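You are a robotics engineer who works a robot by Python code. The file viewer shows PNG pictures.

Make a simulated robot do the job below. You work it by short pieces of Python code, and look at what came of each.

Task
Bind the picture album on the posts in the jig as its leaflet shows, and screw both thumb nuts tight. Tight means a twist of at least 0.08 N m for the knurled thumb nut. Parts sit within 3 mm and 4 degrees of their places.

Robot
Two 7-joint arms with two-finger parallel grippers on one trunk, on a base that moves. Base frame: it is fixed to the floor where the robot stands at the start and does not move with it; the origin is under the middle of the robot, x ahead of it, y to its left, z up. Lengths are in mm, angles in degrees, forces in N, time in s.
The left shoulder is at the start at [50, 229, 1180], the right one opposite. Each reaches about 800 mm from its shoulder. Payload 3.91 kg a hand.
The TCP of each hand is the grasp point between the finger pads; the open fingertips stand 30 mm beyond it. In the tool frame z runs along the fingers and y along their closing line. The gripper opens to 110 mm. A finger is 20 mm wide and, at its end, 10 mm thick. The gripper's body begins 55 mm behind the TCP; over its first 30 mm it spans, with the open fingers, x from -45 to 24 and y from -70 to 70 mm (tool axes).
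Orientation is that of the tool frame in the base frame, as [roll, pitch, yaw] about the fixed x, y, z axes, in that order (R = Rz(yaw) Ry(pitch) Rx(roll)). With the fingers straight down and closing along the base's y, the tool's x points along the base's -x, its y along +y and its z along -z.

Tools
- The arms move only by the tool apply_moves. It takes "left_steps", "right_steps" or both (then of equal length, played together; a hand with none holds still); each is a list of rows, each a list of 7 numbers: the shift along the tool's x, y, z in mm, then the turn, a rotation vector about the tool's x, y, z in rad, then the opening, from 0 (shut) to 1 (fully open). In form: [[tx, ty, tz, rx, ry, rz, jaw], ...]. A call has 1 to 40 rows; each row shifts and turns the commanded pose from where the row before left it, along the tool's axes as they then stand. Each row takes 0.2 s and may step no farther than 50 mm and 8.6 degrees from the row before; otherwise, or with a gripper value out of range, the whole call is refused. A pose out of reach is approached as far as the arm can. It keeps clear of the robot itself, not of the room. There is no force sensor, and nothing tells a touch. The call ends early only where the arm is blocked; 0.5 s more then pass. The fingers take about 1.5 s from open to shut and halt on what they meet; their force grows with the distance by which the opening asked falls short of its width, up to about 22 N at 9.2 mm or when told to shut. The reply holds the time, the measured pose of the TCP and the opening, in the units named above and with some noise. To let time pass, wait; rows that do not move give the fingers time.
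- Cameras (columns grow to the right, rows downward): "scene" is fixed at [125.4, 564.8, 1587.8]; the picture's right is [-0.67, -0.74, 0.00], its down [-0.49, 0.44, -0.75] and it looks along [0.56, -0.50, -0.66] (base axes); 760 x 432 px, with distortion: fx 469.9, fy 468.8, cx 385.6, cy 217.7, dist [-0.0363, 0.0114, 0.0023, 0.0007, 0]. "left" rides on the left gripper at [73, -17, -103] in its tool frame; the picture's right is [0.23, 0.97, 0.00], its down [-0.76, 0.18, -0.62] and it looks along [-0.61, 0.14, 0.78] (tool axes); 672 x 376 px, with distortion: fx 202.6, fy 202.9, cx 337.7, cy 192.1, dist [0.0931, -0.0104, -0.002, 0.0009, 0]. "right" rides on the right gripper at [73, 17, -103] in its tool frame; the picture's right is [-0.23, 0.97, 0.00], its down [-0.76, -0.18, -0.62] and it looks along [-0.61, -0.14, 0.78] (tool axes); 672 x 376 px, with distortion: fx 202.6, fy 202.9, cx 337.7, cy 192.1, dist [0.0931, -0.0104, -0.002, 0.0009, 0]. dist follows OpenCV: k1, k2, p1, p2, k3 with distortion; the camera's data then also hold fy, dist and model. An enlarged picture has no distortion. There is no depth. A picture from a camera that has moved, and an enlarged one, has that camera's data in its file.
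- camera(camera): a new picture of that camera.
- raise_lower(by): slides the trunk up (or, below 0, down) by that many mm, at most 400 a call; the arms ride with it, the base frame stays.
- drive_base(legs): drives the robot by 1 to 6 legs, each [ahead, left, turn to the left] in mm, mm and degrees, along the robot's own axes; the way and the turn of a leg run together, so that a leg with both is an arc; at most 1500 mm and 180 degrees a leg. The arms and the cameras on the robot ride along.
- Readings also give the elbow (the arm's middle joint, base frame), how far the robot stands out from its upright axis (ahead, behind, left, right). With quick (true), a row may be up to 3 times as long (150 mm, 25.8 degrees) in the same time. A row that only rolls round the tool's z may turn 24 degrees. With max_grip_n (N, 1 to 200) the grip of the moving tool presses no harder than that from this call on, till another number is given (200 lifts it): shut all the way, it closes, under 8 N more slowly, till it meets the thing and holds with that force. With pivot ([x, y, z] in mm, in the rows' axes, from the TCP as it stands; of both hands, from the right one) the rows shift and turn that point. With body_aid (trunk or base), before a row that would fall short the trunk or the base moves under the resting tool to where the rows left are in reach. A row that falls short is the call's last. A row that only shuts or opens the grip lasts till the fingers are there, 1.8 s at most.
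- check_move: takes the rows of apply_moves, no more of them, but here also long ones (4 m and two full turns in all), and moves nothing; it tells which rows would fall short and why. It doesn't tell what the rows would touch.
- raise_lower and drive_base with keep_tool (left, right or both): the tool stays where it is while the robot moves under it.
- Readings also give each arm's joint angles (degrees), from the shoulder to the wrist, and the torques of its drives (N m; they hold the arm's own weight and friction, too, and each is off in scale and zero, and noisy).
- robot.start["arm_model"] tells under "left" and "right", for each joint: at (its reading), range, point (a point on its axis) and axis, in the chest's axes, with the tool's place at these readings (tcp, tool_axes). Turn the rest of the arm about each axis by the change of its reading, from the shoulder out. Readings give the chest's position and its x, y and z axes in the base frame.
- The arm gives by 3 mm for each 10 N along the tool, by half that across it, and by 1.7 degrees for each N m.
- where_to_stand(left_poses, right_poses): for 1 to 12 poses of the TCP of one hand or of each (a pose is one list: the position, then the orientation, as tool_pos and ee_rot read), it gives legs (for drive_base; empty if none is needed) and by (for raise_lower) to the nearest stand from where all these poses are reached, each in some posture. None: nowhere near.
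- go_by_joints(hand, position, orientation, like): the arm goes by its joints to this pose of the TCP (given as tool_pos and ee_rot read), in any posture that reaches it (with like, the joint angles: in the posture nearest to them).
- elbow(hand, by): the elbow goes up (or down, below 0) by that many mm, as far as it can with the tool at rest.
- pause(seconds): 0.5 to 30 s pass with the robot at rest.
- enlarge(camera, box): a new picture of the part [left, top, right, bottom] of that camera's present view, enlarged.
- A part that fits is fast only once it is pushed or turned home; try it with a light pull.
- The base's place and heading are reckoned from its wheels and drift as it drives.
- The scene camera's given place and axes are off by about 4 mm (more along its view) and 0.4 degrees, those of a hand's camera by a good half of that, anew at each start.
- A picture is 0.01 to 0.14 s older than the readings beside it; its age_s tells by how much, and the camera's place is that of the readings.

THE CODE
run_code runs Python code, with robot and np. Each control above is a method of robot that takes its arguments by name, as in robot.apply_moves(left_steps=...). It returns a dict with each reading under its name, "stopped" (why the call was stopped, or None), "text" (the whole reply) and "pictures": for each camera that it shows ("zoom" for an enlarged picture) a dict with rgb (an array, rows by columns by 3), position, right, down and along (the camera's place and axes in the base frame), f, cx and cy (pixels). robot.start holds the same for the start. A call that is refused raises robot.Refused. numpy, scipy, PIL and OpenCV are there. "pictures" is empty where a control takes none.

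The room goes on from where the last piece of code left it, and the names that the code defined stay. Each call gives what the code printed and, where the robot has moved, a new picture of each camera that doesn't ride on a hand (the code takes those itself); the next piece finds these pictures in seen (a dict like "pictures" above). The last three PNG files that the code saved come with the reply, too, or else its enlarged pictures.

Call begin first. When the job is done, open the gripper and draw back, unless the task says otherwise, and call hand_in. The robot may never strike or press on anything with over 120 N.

Request:
begin()

```text
The code runs in /workdir/runs/start0.
time: 0.0
left_tool_pos: [349.0, 336.9, 1118.8]
left_ee_rot: [-180.0, 0.1, 180.0]
left_gripper_width: 109.9
left_joint angles: [-10.3, 117.8, 22.0, 119.4, 118.6, -85.0, 36.1]
left_joint torques: [6.54, 7.37, 5.08, -2.91, 0.04, 0.03, 0.0]
left_elbow: [97.6, 499.4, 1323.6]
right_tool_pos: [415.1, -42.8, 1167.7]
right_ee_rot: [180.0, 0.0, -180.0]
right_gripper_width: 110.0
right_joint angles: [101.1, 18.8, -71.1, 93.7, -77.3, 111.4, -100.9]
right_joint torques: [8.56, 1.75, 4.34, -0.74, 0.05, -0.16, 0.03]
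right_elbow: [342.4, -311.9, 1248.8]
trunk travel left (down, up): [-400.0, 103.0]
robot x, y, heading: [-0.4, -2.5, -0.2]
stands out: [459.0, 295.0, 574.0, 376.0]
chest position: [0.7, -0.4, 1180.0]
chest axes: [[1.0, 0.0, 0.0], [0.0, 1.0, 0.0], [0.0, 0.0, 1.0]]
at 0 s; pictures: scene
```

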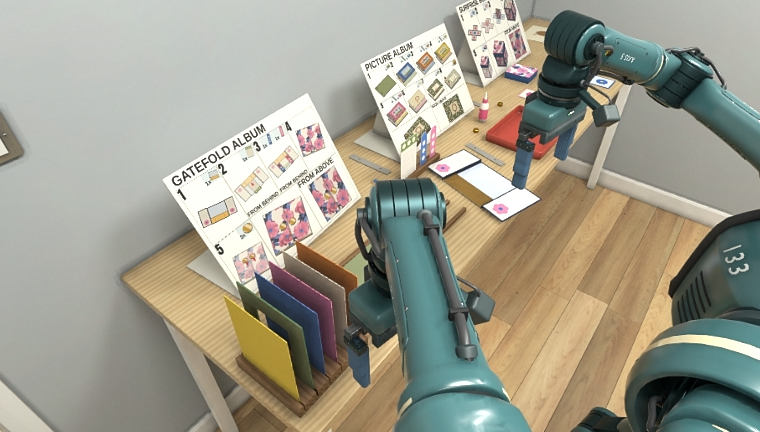

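```python
import cv2, json
from PIL import Image
print(robot.start.keys())
print(json.dumps(robot.start['arm_model'])[:3000])
def save(p,name,scale=1):
    im=Image.fromarray(p['rgb'])
    if scale!=1: im=im.resize((int(im.width*scale),int(im.height*scale)),Image.LANCZOS)
    im.save(name)
l=robot.camera(camera='left'); r=robot.camera(camera='right')
save(l['pictures']['left'],'l.png',1.5); save(r['pictures']['right'],'r.png',1.5)
z=robot.enlarge(camera='scene',box=[340,10,500,180])
save(z['pictures']['zoom'],'z.png')
print({k:v for k,v in z['pictures']['zoom'].items() if k!='rgb'}, z['pictures']['zoom']['rgb'].shape)
print({k:v for k,v in l['pictures']['left'].items() if k!='rgb'})
print(l['text'])
```

```text
dict_keys(['stopped', 'text', 'time', 'left_tool_pos', 'left_ee_rot', 'left_gripper_width', 'left_joint angles', 'left_joint torques', 'left_elbow', 'right_tool_pos', 'right_ee_rot', 'right_gripper_width', 'right_joint angles', 'right_joint torques', 'right_elbow', 'trunk travel left (down, up)', 'robot x, y, heading', 'stands out', 'chest position', 'chest axes', 'pictures', 'arm_model'])
{"left": {"at": [-10.33, 117.8, 22.0, 119.38, 118.63, -85.02, 36.13], "range": [[-66.0, 170.0], [-23.0, 147.0], [-147.0, 147.0], [2.0, 144.0], [-164.0, 164.0], [-115.0, 115.0], [-172.0, 172.0]], "point": [[50.0, 164.6, 0.0], [50.0, 229.0, 0.0], [57.8, 311.3, 42.7], [95.4, 499.7, 145.4], [183.7, 457.2, 146.8], [348.0, 337.6, 129.2], [348.1, 337.6, 74.2]], "axis": [[0.0, -1.0, 0.0], [0.9838, 0.0, -0.1793], [-0.0836, -0.8846, -0.4589], [0.2214, 0.4325, -0.874], [-0.8056, 0.5862, 0.0859], [-0.5884, -0.8086, -0.0009], [-0.0012, -0.0002, 1.0]], "slides": [false, false, false, false, false, false, false], "tcp": [348.3, 337.6, -60.8], "tool_axes": [[-1.0, -0.0015, -0.0012], [-0.0015,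 1.0, 0.0002], [0.0012, 0.0002, -1.0]]}, "right": {"at": [101.07, 18.81, -71.06, 93.75, -77.25, 111.41, -100.89], "range": [[-66.0, 170.0], [-23.0, 147.0], [-147.0, 147.0], [2.0, 144.0], [-164.0, 164.0], [-115.0, 115.0], [-172.0, 172.0]], "point": [[50.0, -164.6, 0.0], [50.0, -229.0, 0.0], [136.4, -259.0, 16.9], [342.7, -311.1, 63.9], [378.4, -228.5, 103.0], [414.3, -42.0, 177.4], [414.3, -42.0, 122.4]], "axis": [[0.0, -1.0, 0.0], [0.192, 0.0, -0.9814], [0.929, -0.3225, 0.1817], [-0.2843, -0.3073, 0.9081], [0.1758, 0.9145, 0.3645], [-0.982, 0.189, -0.0005], [0.0004, -0.0006, -1.0]], "slides": [false, false, false, false, false, false, false], "tcp": [414.4, -42.1, -12.6], "tool_axes": [[-1.0, 0.0001, -0.0004], [0.0001, 1.0, -0.0006], [0.0004, -0.0006, -1.0]]}}
{'position': array([ 125.4,  564.8, 1587.8]), 'right': array([-0.6717, -0.7408,  0.    ]), 'down': array([-0.4887,  0.4431, -0.7515]), 'along': array([ 0.5567, -0.5048, -0.6597]), 'f': 1180.6, 'cx': 292.7, 'cy': 529.2, 'age_s': 0.05} (434, 760, 3)
{'position': array([ 275.2,  320. , 1222. ]), 'right': array([-0.2288,  0.9735, -0.001 ]), 'down': array([0.7596, 0.1792, 0.6251]), 'along': array([ 0.6087,  0.1423, -0.7806]), 'f': 202.6, 'cx': 337.7, 'cy': 192.1, 'fy': 202.9, 'dist': array([ 0.0931, -0.0104, -0.002 ,  0.0009,  0.    ]), 'model': 'radial', 'age_s': 0.036}
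taken
at 5 s; pictures: l.png, r.png, z.png
```

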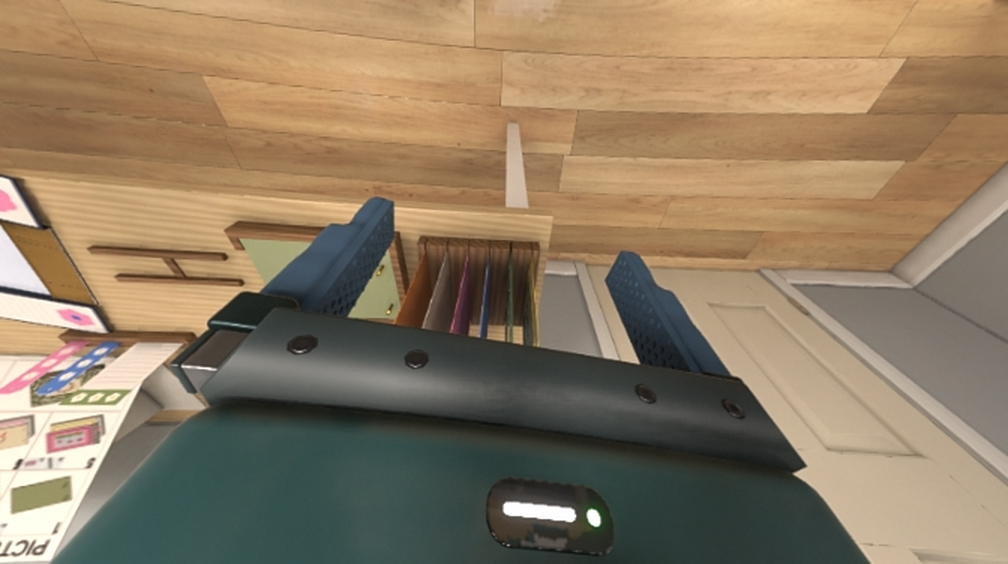

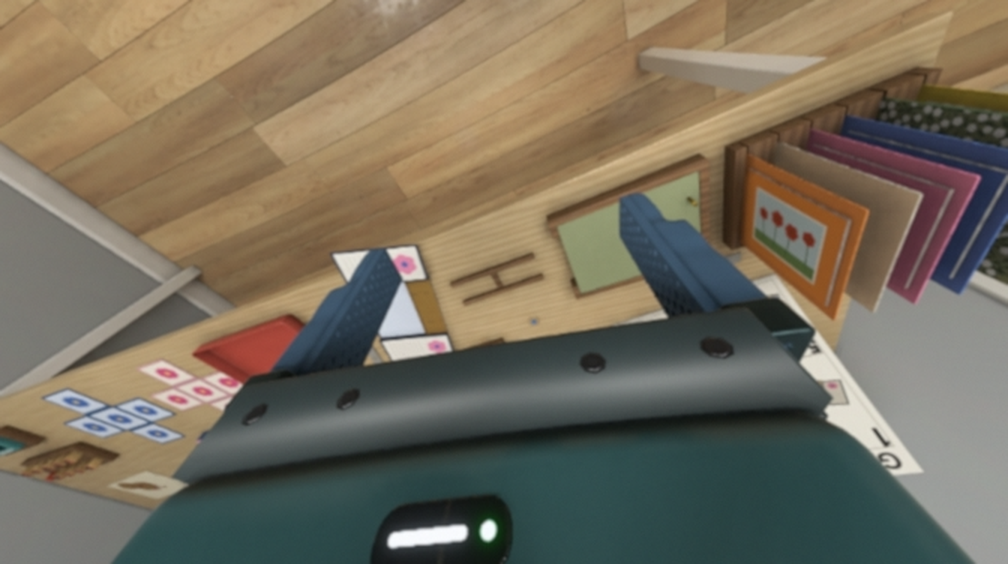

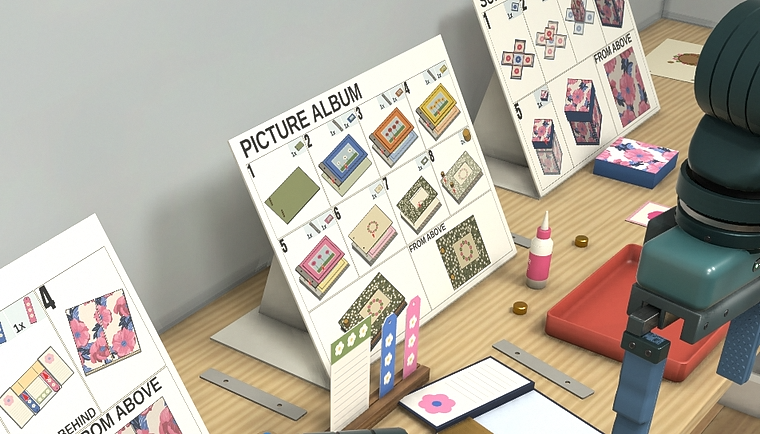

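```python
def zoom(cam,box,name=None,scale=1):
    z=robot.enlarge(camera=cam,box=box)['pictures']['zoom']
    if name: save(z,name,scale)
    return z
z1=zoom('scene',[355,20,465,90],'z1.png',1.5)
z2=zoom('scene',[370,70,480,140],'z2.png',1.5)
z3=zoom('scene',[380,90,490,170],'z3.png',1.5)
print(z1['f'],z1['rgb'].shape)
```

```text
2850.5 (434, 760, 3)
at 10 s; pictures: z1.png, z2.png, z3.png
```

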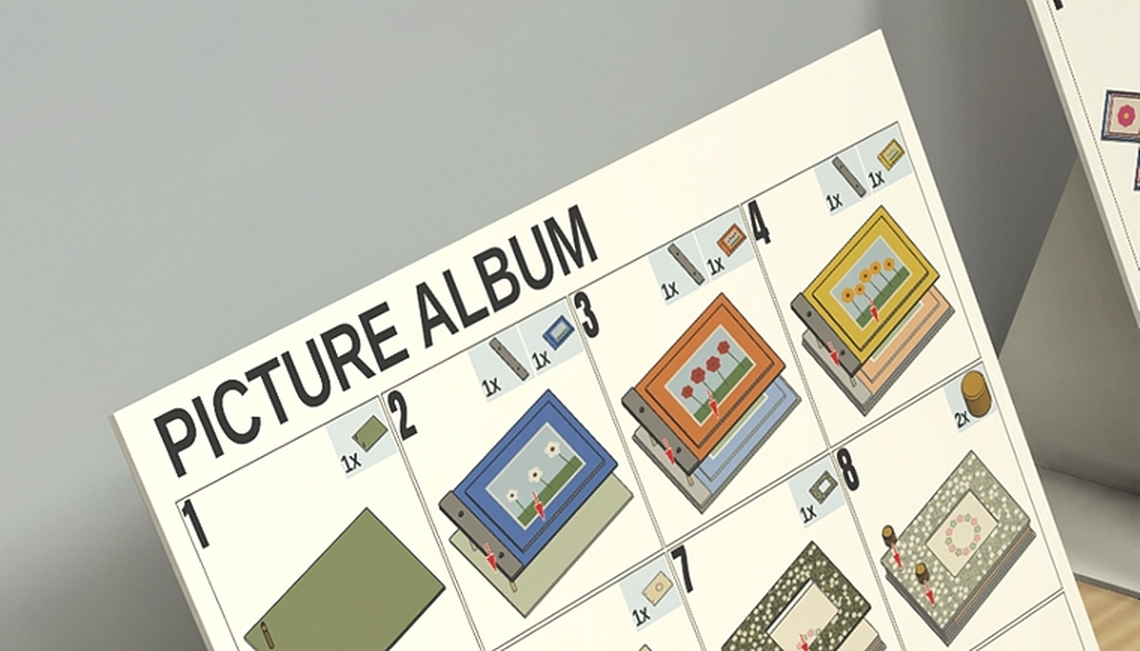

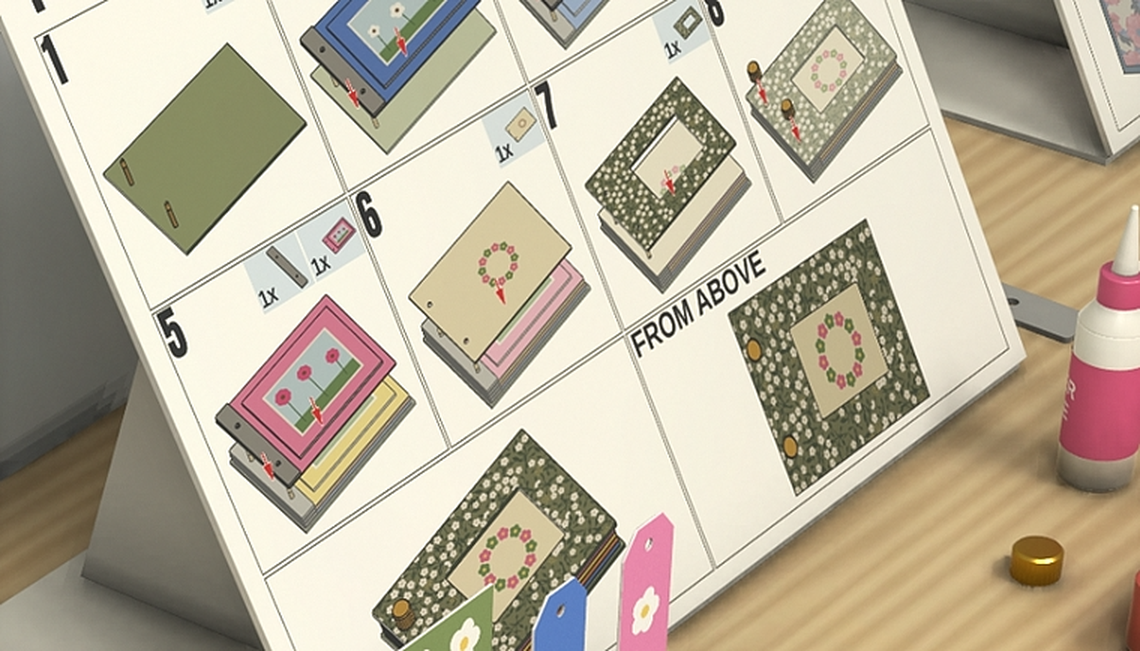

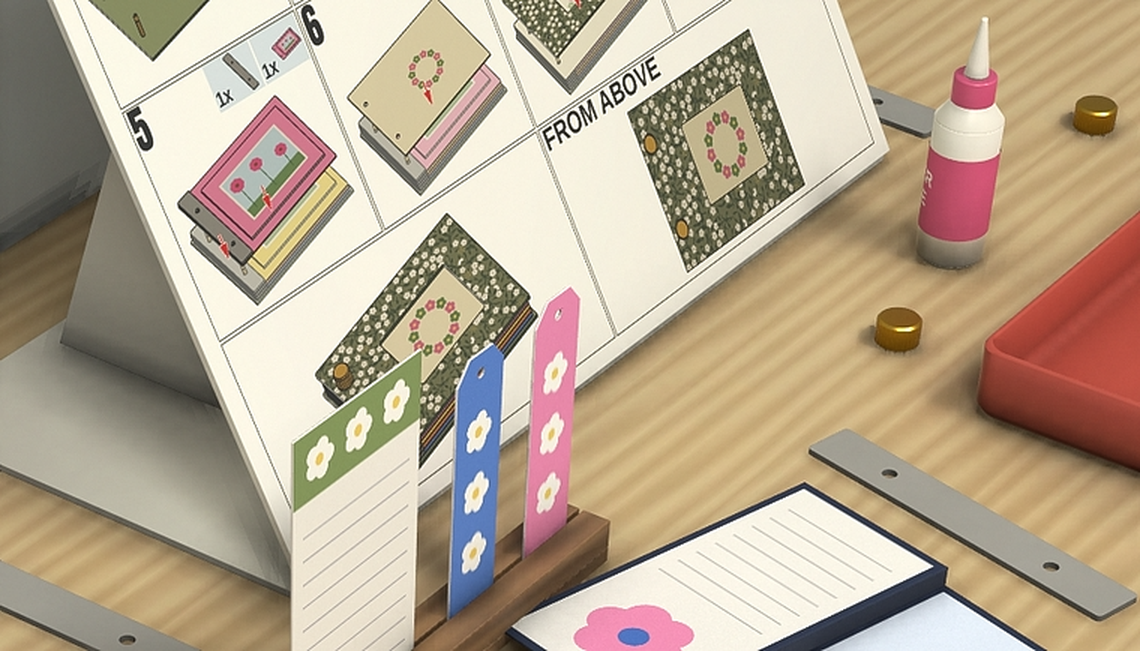

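```python
z1=zoom('scene',[385,40,455,90],'z1.png',2)
z2=zoom('scene',[200,230,390,430],'z2.png',1.5)
z3=zoom('scene',[330,100,560,260],'z3.png',1.5)
print(z1['f'],z1['rgb'].shape)
```

```text
3994.4 (434, 760, 3)
at 16 s; pictures: z1.png, z2.png, z3.png
```

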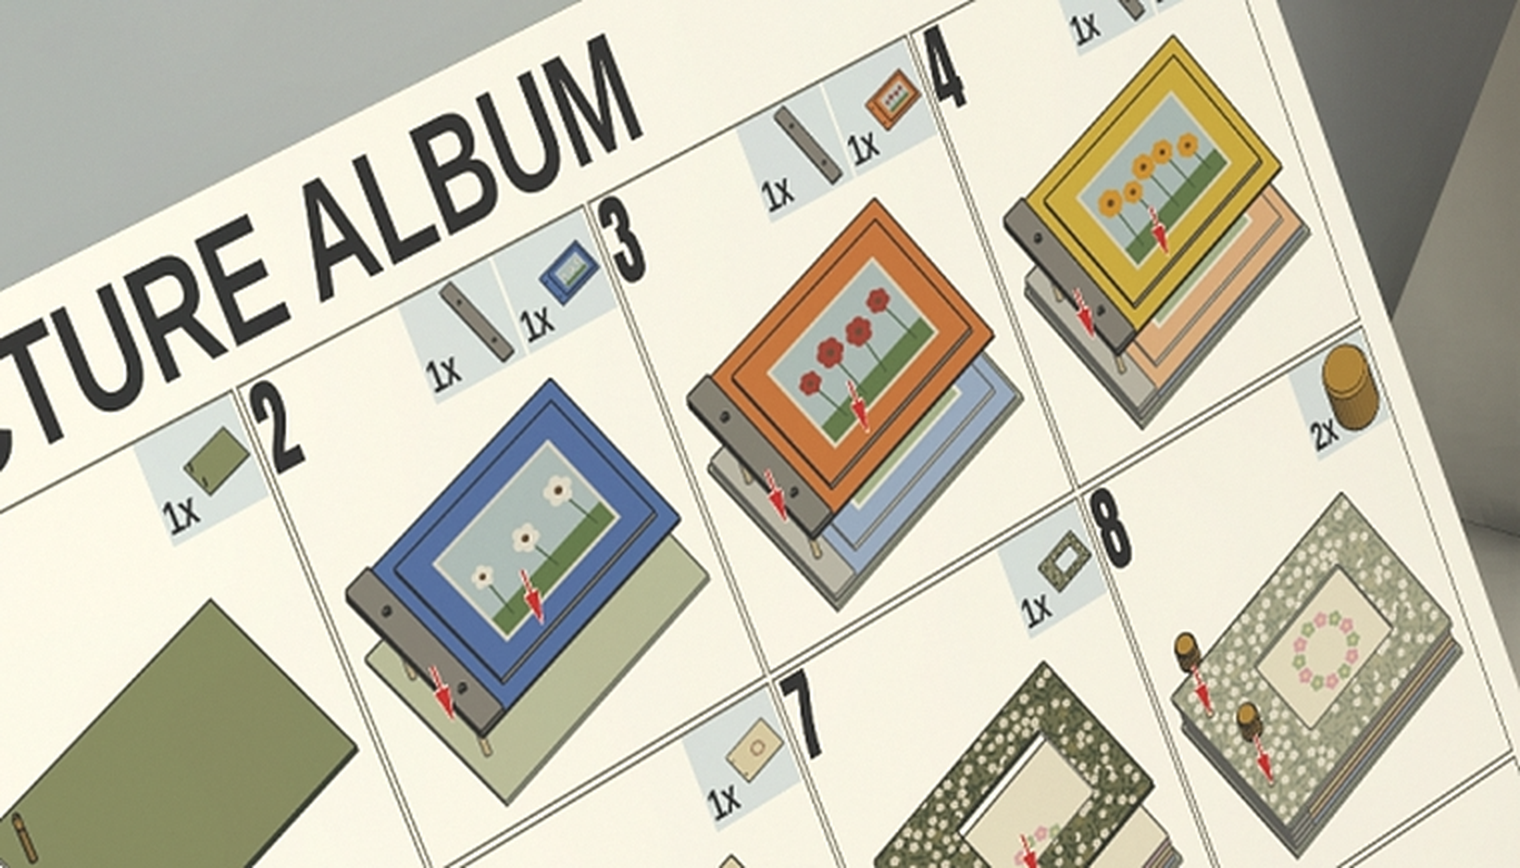

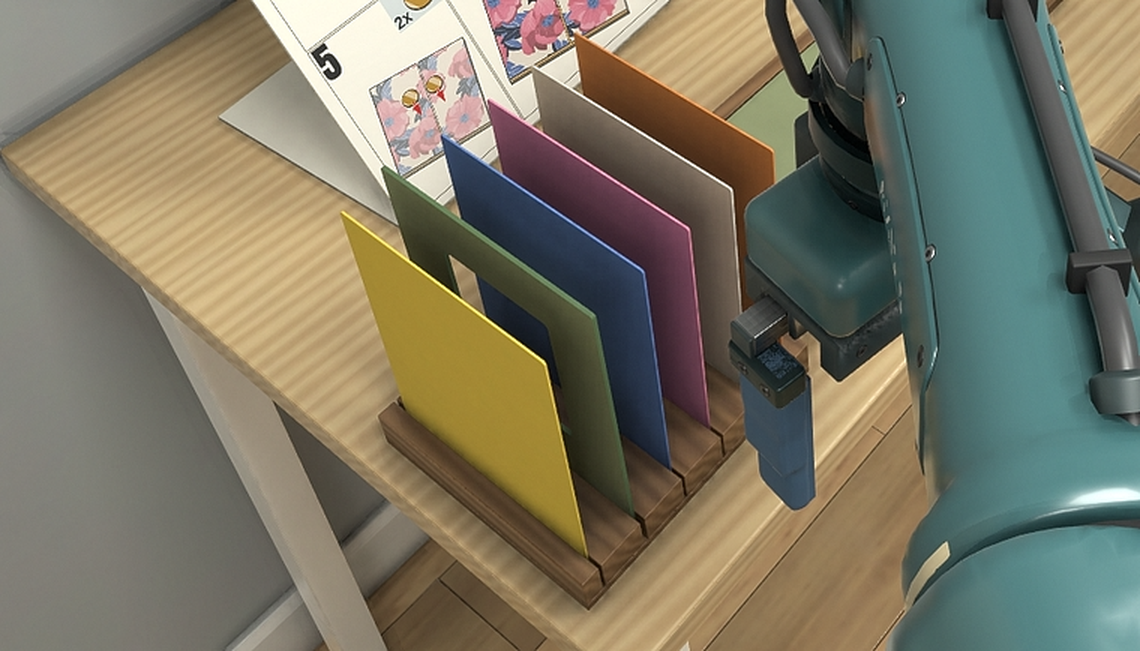

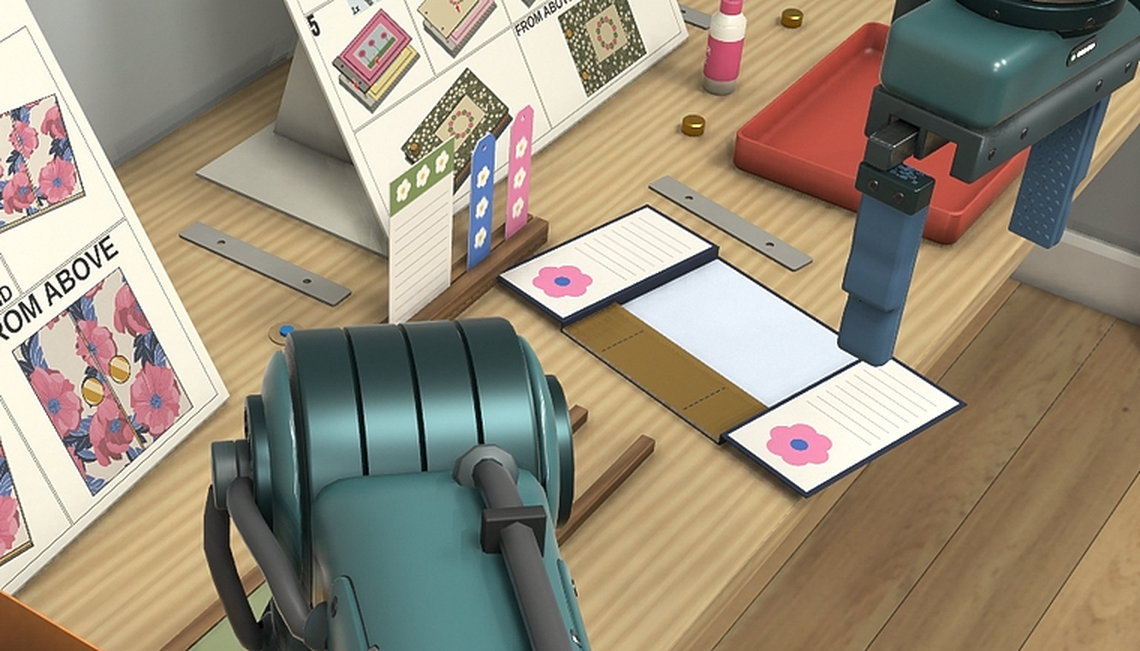

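```python
from scipy.spatial.transform import Rotation as Rot
from scipy.optimize import least_squares
np.set_printoptions(precision=2,suppress=True,linewidth=150)
def camK(p):
    return np.array([[p['f'],0,p['cx']],[0,p.get('fy',p['f']),p['cy']],[0,0,1.]]), np.array(p.get('dist',np.zeros(5)),float)
def camR(p):
    M=np.array([p['right'],p['down'],p['along']],float)
    U,S,Vt=np.linalg.svd(M); return U@Vt
def ray(p,uv):
    K,d=camK(p)
    n=cv2.undistortPointsIter(np.array(uv,float).reshape(1,1,2),K,d,None,None,(cv2.TERM_CRITERIA_COUNT|cv2.TERM_CRITERIA_EPS,100,1e-9)).ravel()
    v=camR(p).T@np.array([n[0],n[1],1.]); return np.array(p['position'],float), v/np.linalg.norm(v)
def proj(p,P):
    K,d=camK(p); P=np.array(P,float).reshape(-1,3)
    Pc=(P-np.array(p['position']))@camR(p).T
    uv,_=cv2.projectPoints(Pc,np.zeros(3),np.zeros(3),K,d); return uv.reshape(-1,2)
def onz(p,uv,z):
    o,v=ray(p,uv); return o+v*(z-o[2])/v[2]
def onplane(p,uv,P0,n):
    o,v=ray(p,uv); return o+v*np.dot(np.array(P0)-o,n)/np.dot(v,n)
def tri(obs):
    A=np.zeros((3,3)); b=np.zeros(3); rs=[ray(p,uv) for p,uv in obs]
    for o,v in rs:
        M=np.eye(3)-np.outer(v,v); A+=M; b+=M@o
    X=np.linalg.solve(A,b)
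    return X,[round(float(np.linalg.norm(np.cross(X-o,v))),2) for o,v in rs]
S0=robot.start['pictures']['scene']; L0=l['pictures']['left']; R0=r['pictures']['right']
print({k:v for k,v in S0.items() if k!='rgb'})
# pink flower on near flap of the gatefold album
print(tri([(S0,(501,208)),(R0,(403/1.5,264/1.5)),(L0,(3/1.5,200/1.5))]))
print(tri([(S0,(443,168)),(R0,(437/1.5,346/1.5)),(L0,(78/1.5,320/1.5))]))
print(tri([(R0,(692/1.5,201/1.5)),(L0,(380/1.5,270/1.5))]))
for uv in [(122,272),(295,432),(478,157),(372,163),(475,130),(499,103),(304,414),(236,360)]:
    print(uv,onz(S0,uv,760))
```

```text
{'position': array([ 125.4,  564.8, 1587.8]), 'right': array([-0.67, -0.74,  0.  ]), 'down': array([-0.49,  0.44, -0.75]), 'along': array([ 0.56, -0.5 , -0.66]), 'f': 469.9, 'cx': 385.6, 'cy': 217.7, 'fy': 468.8, 'dist': array([-0.04,  0.01,  0.  ,  0.  ,  0.  ]), 'model': 'radial', 'age_s': 0.029}
(array([ 619.52, -290.29,  789.35]), [5.69, 6.17, 5.61])
(array([ 840.14, -306.4 ,  799.56]), [1.41, 4.0, 3.69])
(array([584.41, 193.16, 835.33]), [1.97, 1.97])
(122, 272) [1101.59  528.44  760.  ]
(295, 432) [506.43 435.26 760.  ]
(478, 157) [ 843.89 -478.43  760.  ]
(372, 163) [1042.08 -209.76  760.  ]
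(475, 130) [ 956.09 -599.59  760.  ]
(499, 103) [1022.03 -818.92  760.  ]
(304, 414) [522.95 404.43 760.  ]
(236, 360) [705.57 441.46 760.  ]
at 16 s; pictures: none, as the robot has not moved
```

```python
def RM(e): return Rot.from_euler('xyz',e,degrees=True).as_matrix()
def EU(R): return Rot.from_matrix(R).as_euler('xyz',degrees=True)
ST=dict(robot.start)
CMD={h:[np.array(ST[h+'_tool_pos'],float),RM(ST[h+'_ee_rot']),1.0] for h in ('left','right')}
def upd(r):
    for k,v in r.items():
        if k not in('pictures',): ST[k]=v
    return r
def meas(h): return np.array(ST[h+'_tool_pos'],float),RM(ST[h+'_ee_rot'])
def sync(h):
    p,R=meas(h); CMD[h][0]=p; CMD[h][1]=R
def mkrows(p0,R0_,p1,R1,j,step=40,ang=7,n=None):
    rv=Rot.from_matrix(R0_.T@R1).as_rotvec()
    if n is None: n=max(1,int(np.ceil(max(np.linalg.norm(p1-p0)/step,np.degrees(np.linalg.norm(rv))/ang))))
    rows=[]; R=R0_.copy()
    for i in range(n):
        t=R.T@((p1-p0)/n); rows.append([*map(float,t),*map(float,rv/n),float(j)])
        R=R@Rot.from_rotvec(rv/n).as_matrix()
    return rows
def status(h):
    p,R=meas(h)
    e=Rot.from_matrix(R@CMD[h][1].T).as_rotvec(degrees=True)
    print(f"t={ST['time']} {h} pos",p,'rot',np.array(ST[h+'_ee_rot']),'w',ST[h+'_gripper_width'],'err',p-CMD[h][0],e,'stop',ST['stopped'])
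def path(h,wps,step=40,ang=7,hold=0,verbose=True,**kw):
    p,R,j=CMD[h]; rows=[]
    for w in wps:
        p1=p if w[0] is None else np.array(w[0],float)
        R1=R if len(w)<2 or w[1] is None else (np.array(w[1]) if np.ndim(w[1])==2 else RM(w[1]))
        j1=j if len(w)<3 or w[2] is None else w[2]
        rows+=mkrows(p,R,p1,R1,j1,step,ang); p,R,j=p1,R1,j1
    rows+=[[0,0,0,0,0,0,float(j)]]*hold
    for i in range(0,len(rows),40):
        r=upd(robot.apply_moves(**{h+'_steps':rows[i:i+40]},**kw))
        if r['stopped']:
            print('STOPPED',r['text'][:600]); CMD[h][2]=j; sync(h); status(h); return False
    CMD[h]=[p,R,j]
    if verbose: status(h)
    return True
def mv(h,p=None,R=None,j=None,**kw): return path(h,[(p,R,j)],**kw)
def rel(h,d,**kw): return mv(h,CMD[h][0]+np.array(d,float),**kw)
def chk(h,wps):
    p,R,j=CMD[h]; rows=[]
    for w in wps:
        p1=np.array(w[0],float); R1=np.array(w[1]) if np.ndim(w[1])==2 else RM(w[1])
        rows+=mkrows(p,R,p1,R1,j,n=1); p,R=p1,R1
    return robot.check_move(**{h+'_steps':rows})['text']
def cam(c,name=None,scale=1.5):
    p=robot.camera(camera=c)['pictures'][c]
    if name: save(p,name,scale)
    return p
for uv in [(122,272),(295,432),(478,157),(372,163),(475,130),(499,103),(304,414),(236,360),(550,170),(620,80)]:
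    print(uv,onz(S0,uv,800))
print(chk('left',[([300,560,1150],[180,0,180])]))
```

```text
(122, 272) [1054.42  530.2   800.  ]
(295, 432) [488.02 441.51 800.  ]
(478, 157) [ 809.17 -428.02  800.  ]
(372, 163) [ 997.79 -172.33  800.  ]
(475, 130) [ 915.95 -543.32  800.  ]
(499, 103) [ 978.71 -752.05  800.  ]
(304, 414) [503.74 412.17 800.  ]
(236, 360) [677.54 447.42 800.  ]
(550, 170) [ 626.76 -531.17  800.  ]
(620, 80) [  782.58 -1262.46   800.  ]
every row is in reach
at 19 s; pictures: scene
```

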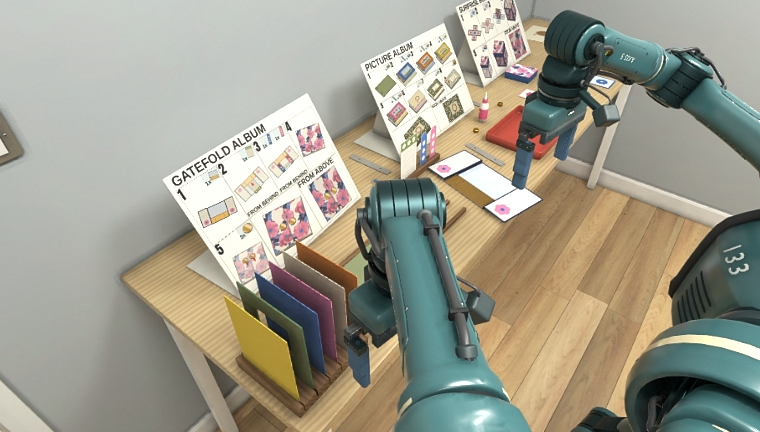

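```python
mv('left',[300,600,1100],[180,0,180])
print(ST['left_elbow'],ST['left_joint angles'])
z=zoom('scene',[300,130,500,330],'z1.png',1.5)
```

```text
t=24.8 left pos [ 297.9  601.4 1099.9] rot [-179.9    0.1  179.9] w 109.9 err [-2.1  1.4 -0.1] [-0.1 -0.1 -0.1] stop None
[9.6, 526.5, 1259.1] [38.3, 108.6, -34.7, 89.4, 104.6, -95.0, -11.0]
at 25 s; pictures: scene, z1.png
```

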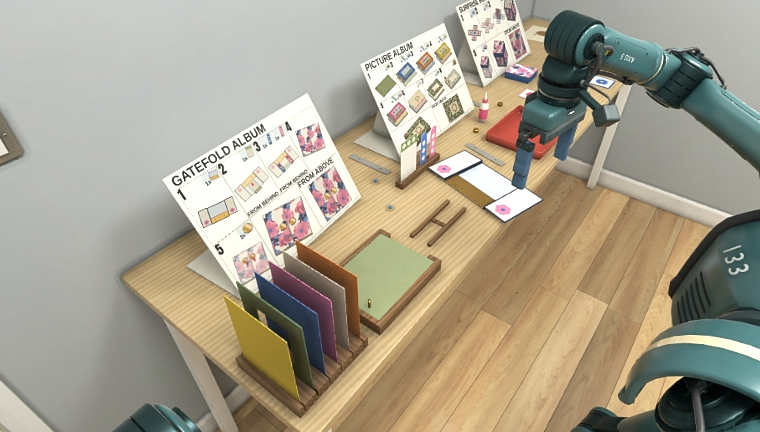

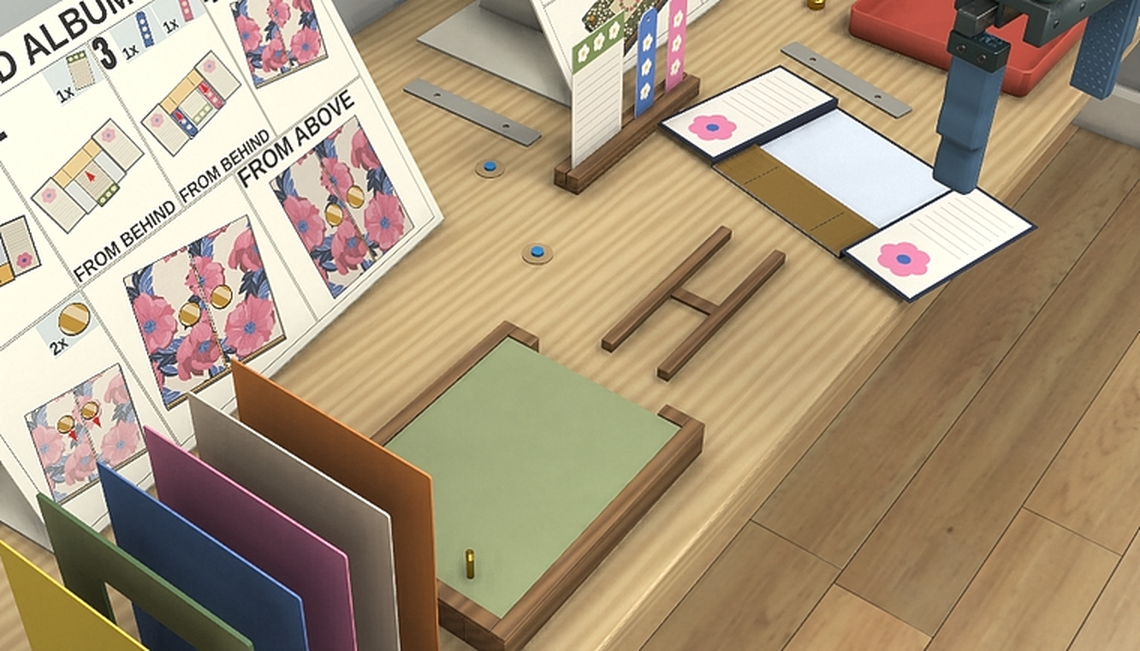

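```python
mv('right',[300,-250,1100],[180,0,180])
z=zoom('scene',[335,220,460,340],'z1.png',1.5)
z=zoom('scene',[440,20,640,180],'z2.png',2)
z=zoom('scene',[330,130,480,250],'z3.png',1.5)
```

```text
t=29.8 right pos [ 301.7 -250.5 1100.6] rot [ 179.9    0.1 -179.9] w 110.0 err [ 1.7 -0.5  0.6] [ 0.1 -0.1  0.1] stop None
at 32 s; pictures: scene, z1.png, z2.png, z3.png
```

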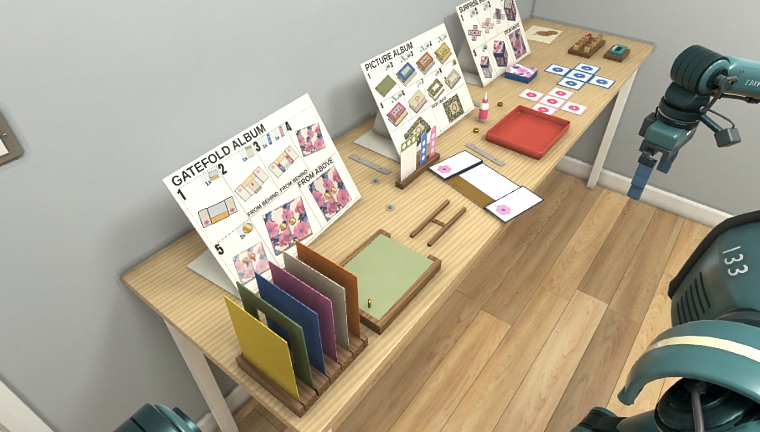

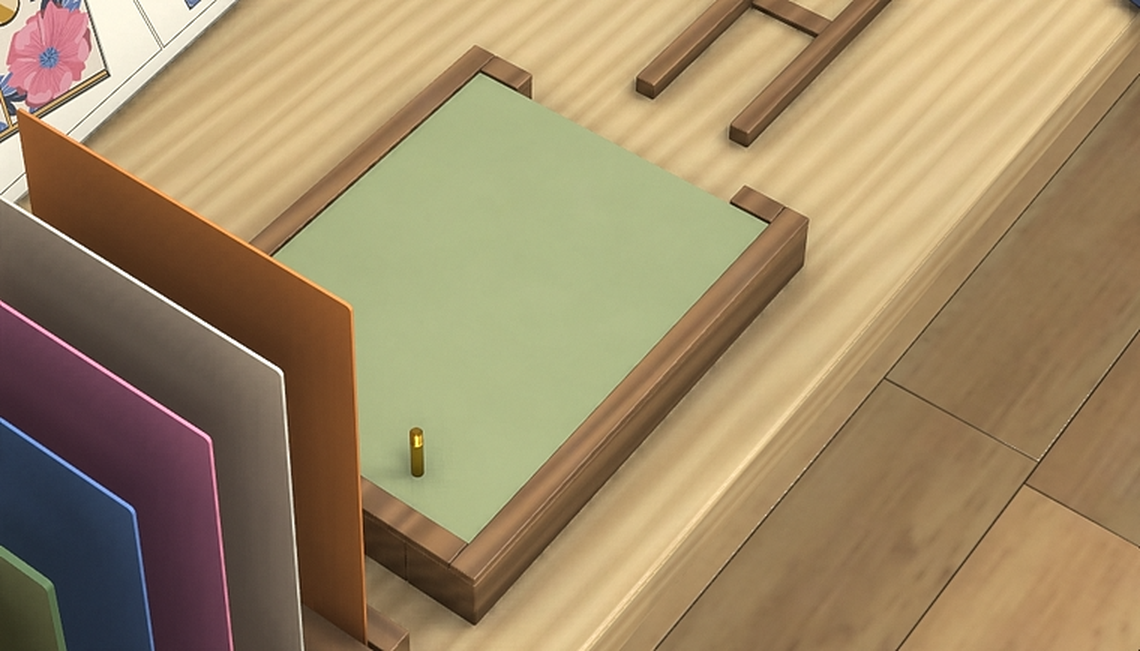

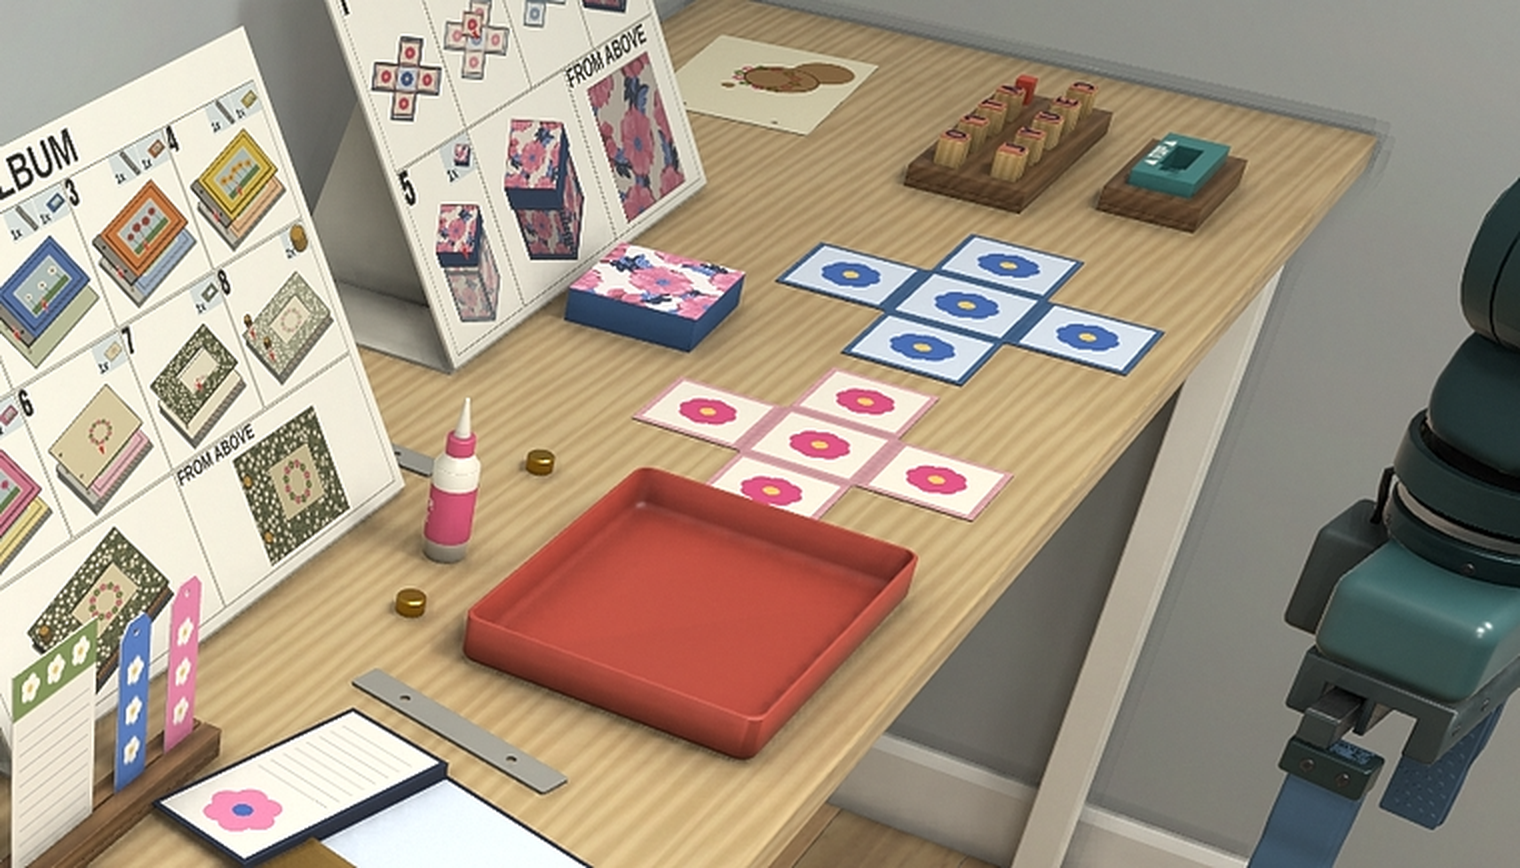

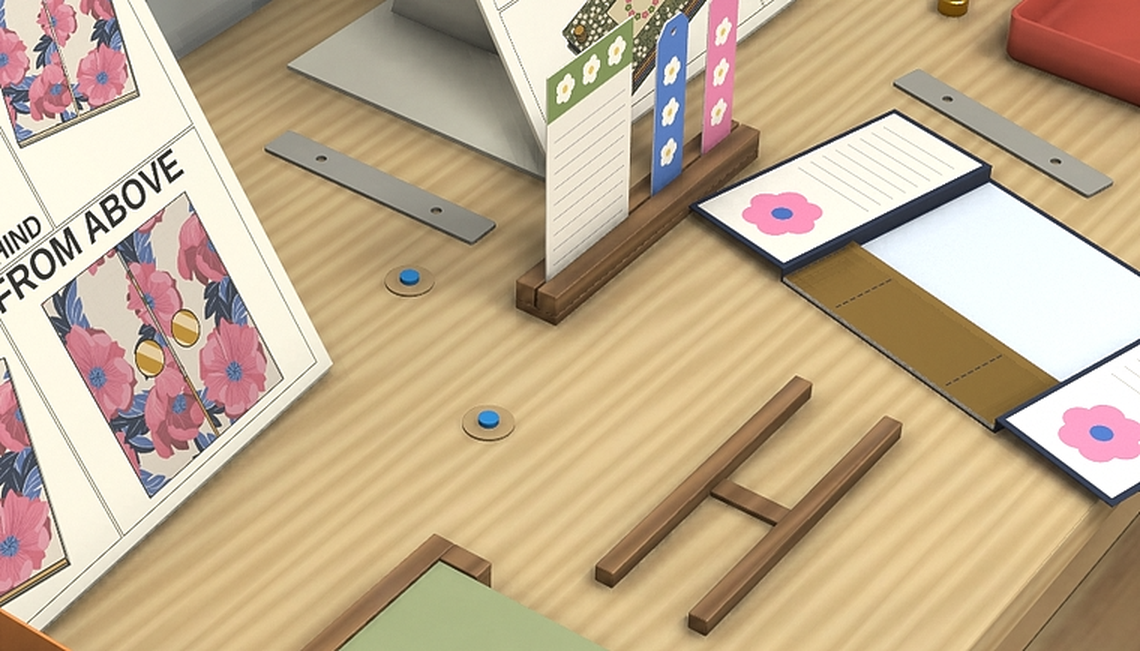

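```python
SA=seen['scene']
SZ={}
SZ['jig']=zoom('scene',[335,220,460,340]); SZ['mid']=zoom('scene',[330,130,480,250]); SZ['far']=zoom('scene',[440,80,560,180]); SZ['rack']=zoom('scene',[200,230,390,430])
path('left',[([330,400,1150],[180,0,180]),([520,100,1100],[180,0,180])])
La=cam('left','l.png',2)
print(ST['left_elbow'],ST['left_joint angles'])
```

```text
t=36.8 left pos [ 489.2  149.8 1109.1] rot [-180.     0.1  180. ] w 109.9 err [-30.8  49.8   9.1] [-0.  -0.1 -0. ] stop None
[298.0, 383.7, 1285.0] [-65.9, 146.9, 77.2, 89.3, 109.9, -91.2, 54.2]
at 37 s; pictures: scene, l.png
```

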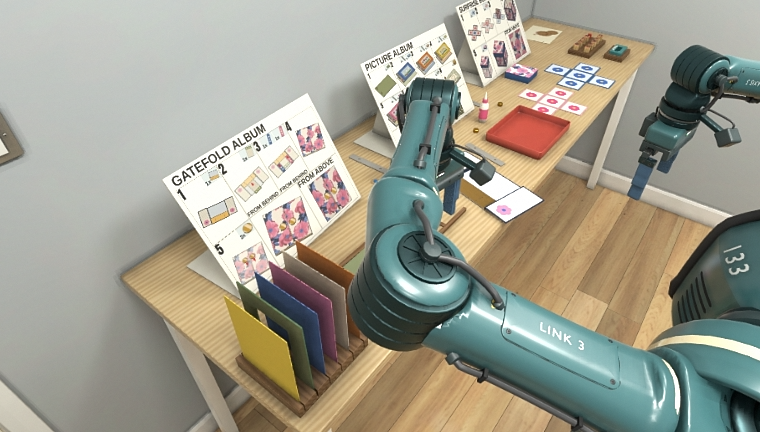

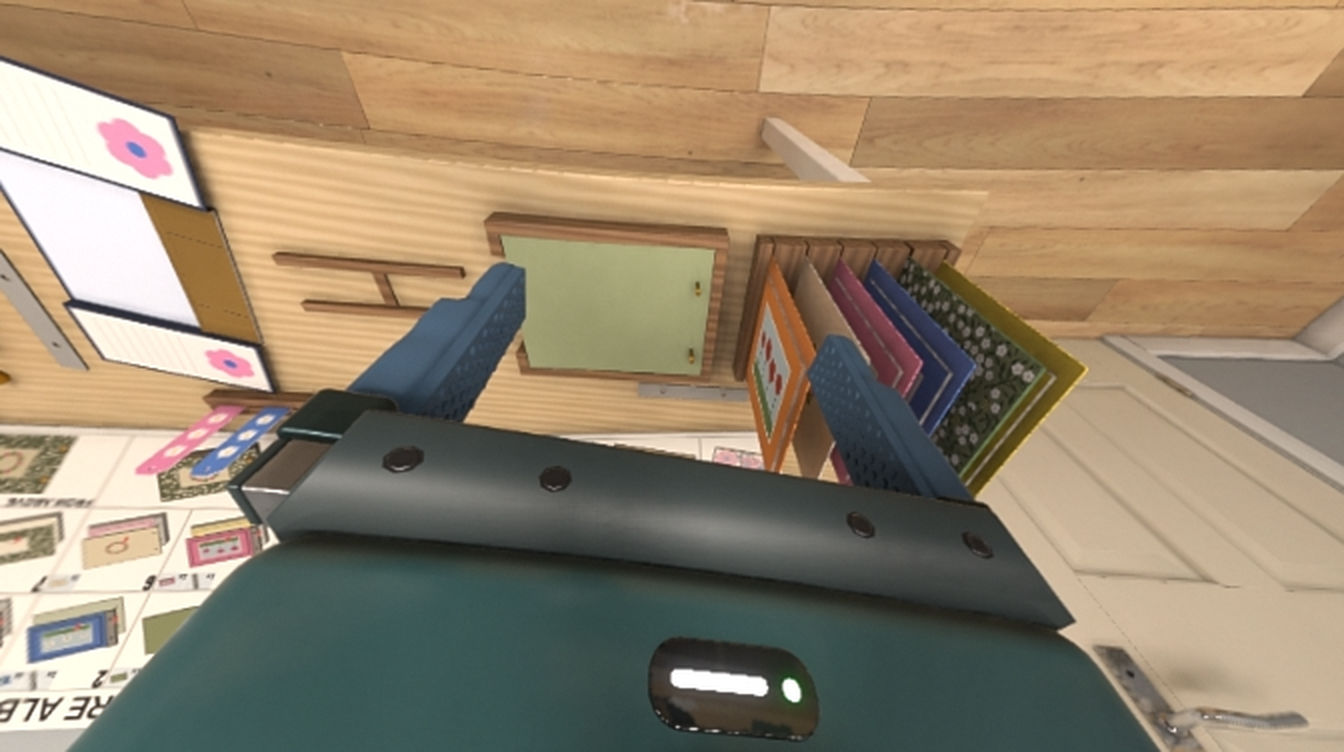

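```python
print(ST['text'])
sync('left')
La1=zoom('left',[230,90,400,210],'z1.png',2)
La2=zoom('left',[360,100,560,250],'z2.png',2)
print(La1['rgb'].shape,La1['f'])
```

```text
time: 36.8
left_tool_pos: [489.2, 149.8, 1109.1]
left_ee_rot: [-180.0, 0.1, 180.0]
left_gripper_width: 109.9
left_joint angles: [-65.9, 146.9, 77.2, 89.3, 109.9, -91.2, 54.2]
left_joint torques: [13.94, -0.21, 5.69, -1.98, 0.06, 0.13, -0.04]
left_elbow: [298.0, 383.7, 1285.0]
left hand out of reach, approached as far as the arm can: row 14 (row 14: joint 1, 2 at its end (1 is at the shoulder); short by 15.0 mm and 0.0 degrees)
right_tool_pos: [301.4, -250.4, 1100.8]
right_ee_rot: [180.0, 0.1, -180.0]
right_gripper_width: 110.0
right_joint angles: [101.9, 69.0, -77.0, 133.9, -69.8, 104.1, -112.1]
right_joint torques: [4.33, -0.59, 3.72, -1.45, -0.11, -0.19, 0.04]
right_elbow: [174.1, -511.1, 1209.8]
left joints allow a turn about the tool's z of: [220.0, -110.0]
trunk travel left (down, up): [-400.0, 103.0]
robot x, y, heading: [-0.4, -2.5, -0.2]
stands out: [537.0, 295.0, 450.0, 574.0]
chest position: [0.6, -0.0, 1179.6]
chest axes: [[1.0, 0.0, 0.0003], [0.0, 1.0, 0.0001], [-0.0003, -0.0001, 1.0]]
(378, 672, 3) 652.5
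at 37 s; pictures: z1.png, z2.png
```

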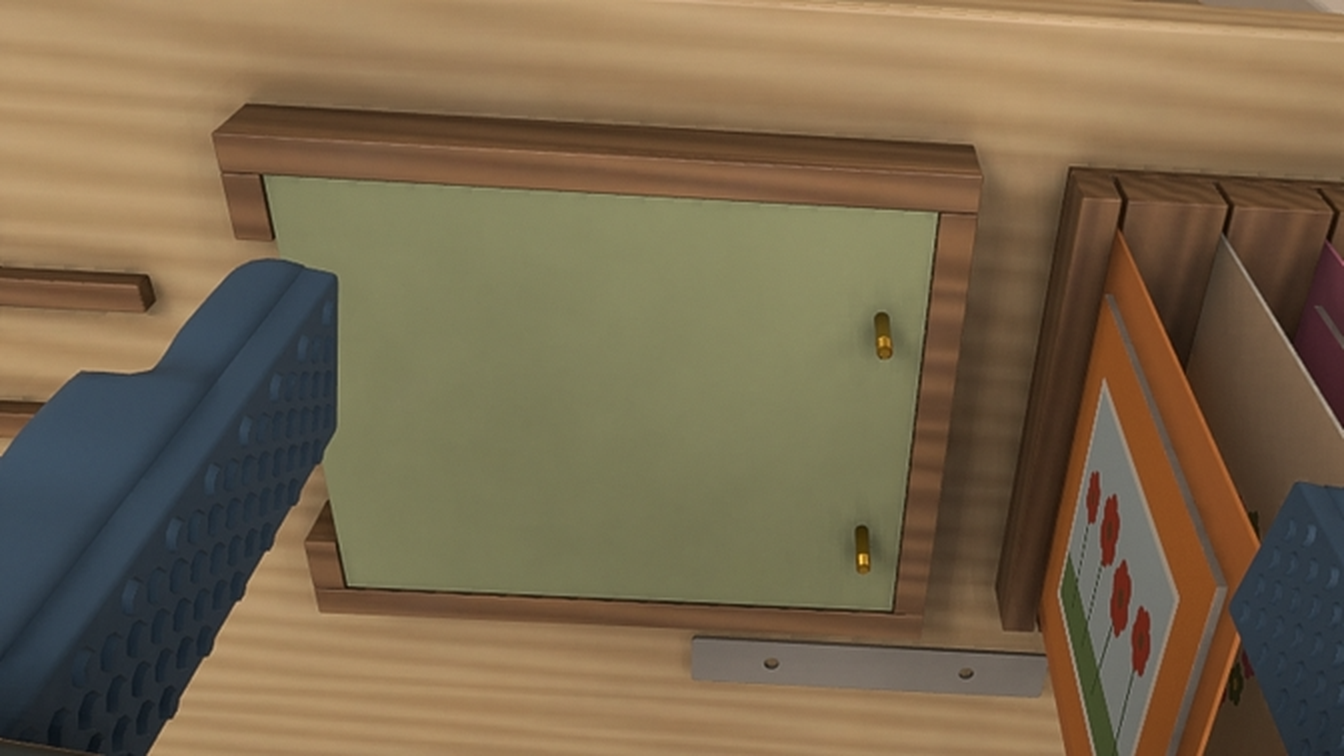

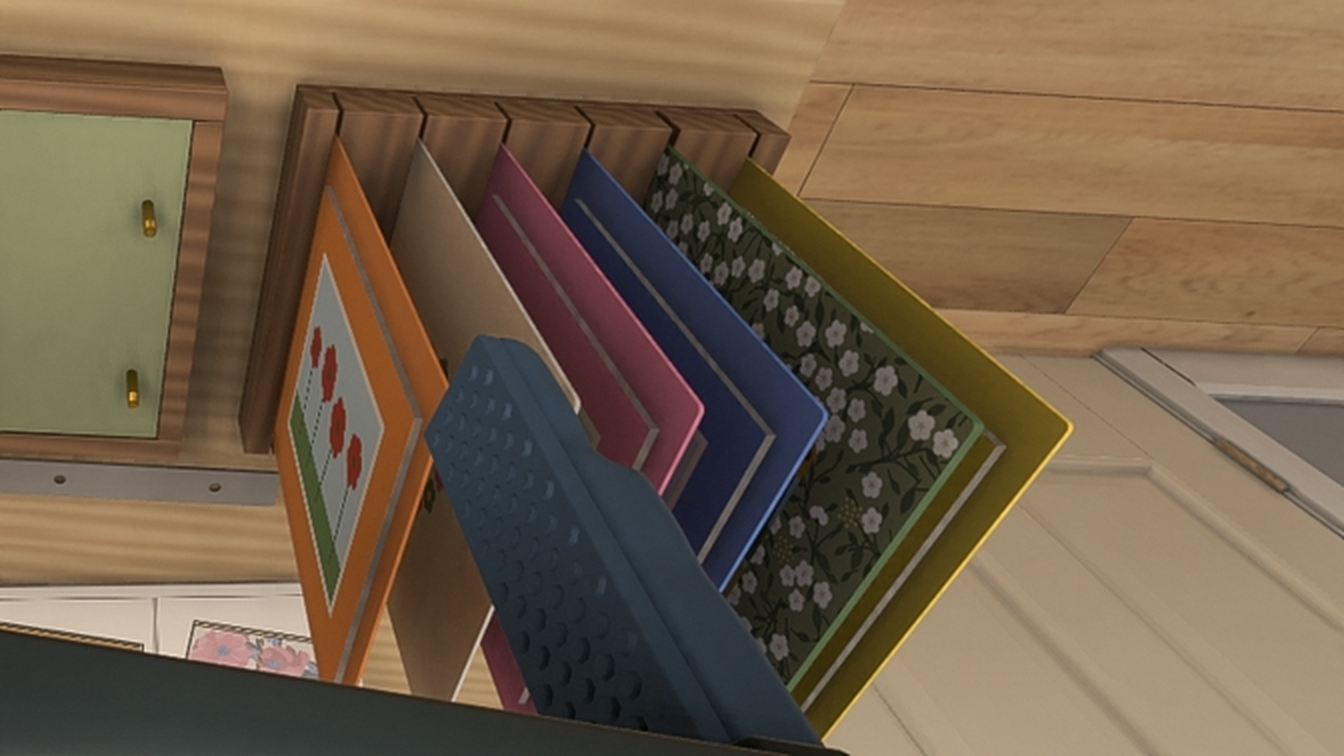

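```python
def U(x,y,s): return ((x+.5)/s-.5,(y+.5)/s-.5)
J=SZ['jig']
pts={'post1top':((417,431),(885,352)),'post1bot':((417,474),(881,319)),'c_nh':((468,543),(938,212)),'c_nf':((768,223),(264,176)),'c_ff':((481,73),(346,586)),'jig_bot':((475,623),(975,146)),'jig_top':((475,581),(982,178)),'jig_top2':((808,219),(213,132)),'jig_bot2':((803,264),(246,105))}
for k,(a,b) in pts.items(): print(k,tri([(J,U(*a,1.5)),(La1,U(*b,2))]))
K=SZ['rack']
pts={'yellow':((545,361),(1072,428)),'green':((594,317),(982,425)),'blue':((643,269),(827,412)),'pink':((690,227),(703,407)),'beige':((733,188),(579,407)),'rackbot':((590,608),(752,112))}
for k,(a,b) in pts.items(): print(k,tri([(K,U(*a,1.5)),(La2,U(*b,2))]))

AM=robot.start['arm_model']
def fk(h,q,full=False):
    m=AM[h]; R=np.eye(3); t=np.zeros(3); P=[];A=[]
    for i in range(7):
        a=np.array(m['axis'][i]); a=a/np.linalg.norm(a); p=np.array(m['point'][i])
        P.append(R@p+t); A.append(R@a)
        Ri=Rot.from_rotvec(a*np.radians(q[i]-m['at'][i])).as_matrix()
        t=t+R@(p-Ri@p); R=R@Ri
    T=np.array(m['tool_axes']).T
    u,s,vt=np.linalg.svd(T); T=u@vt
    out=(R@np.array(m['tcp'])+t,R@T)
    return out+(np.array(P),np.array(A)) if full else out
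for h in ('left','right'):
    p,R=fk(h,ST[h+'_joint angles']); print(p+ST['chest position'],EU(R),ST[h+'_tool_pos'])
```

```text
post1top (array([581.26, 193.5 , 856.95]), [1.47, 1.47])
post1bot (array([582.28, 193.65, 831.48]), [1.18, 1.18])
c_nh (array([545.25, 201.01, 833.35]), [1.31, 1.31])
c_nf (array([576.57,  11.23, 841.05]), [1.65, 1.65])
c_ff (array([728.03,  31.64, 830.21]), [1.86, 1.86])
jig_bot (array([531.38, 210.49, 808.64]), [1.05, 1.05])
jig_top (array([531.98, 210.22, 833.59]), [0.59, 0.59])
jig_top2 (array([566.8 ,  -1.77, 841.97]), [1.62, 1.62])
jig_bot2 (array([567.17,  -1.85, 815.18]), [1.31, 1.31])
yellow (array([ 511.98,  407.62, 1002.9 ]), [1.19, 1.19])
green (array([ 513.94,  379.24, 1007.52]), [1.02, 1.02])
blue (array([ 522.69,  345.05, 1002.97]), [2.11, 2.11])
pink (array([ 527.74,  313.48, 1003.58]), [1.83, 1.83])
beige (array([ 533.48,  282.85, 1004.2 ]), [1.05, 1.05])
rackbot (array([500.49, 420.56, 803.78]), [0.23, 0.23])
[ 490.21  150.43 1108.54] [ 179.87    0.02 -179.93] [489.2, 149.8, 1109.1]
[ 302.51 -250.59 1100.2 ] [-179.93    0.04  179.99] [301.4, -250.4, 1100.8]
at 37 s; pictures: none, as the robot has not moved
```

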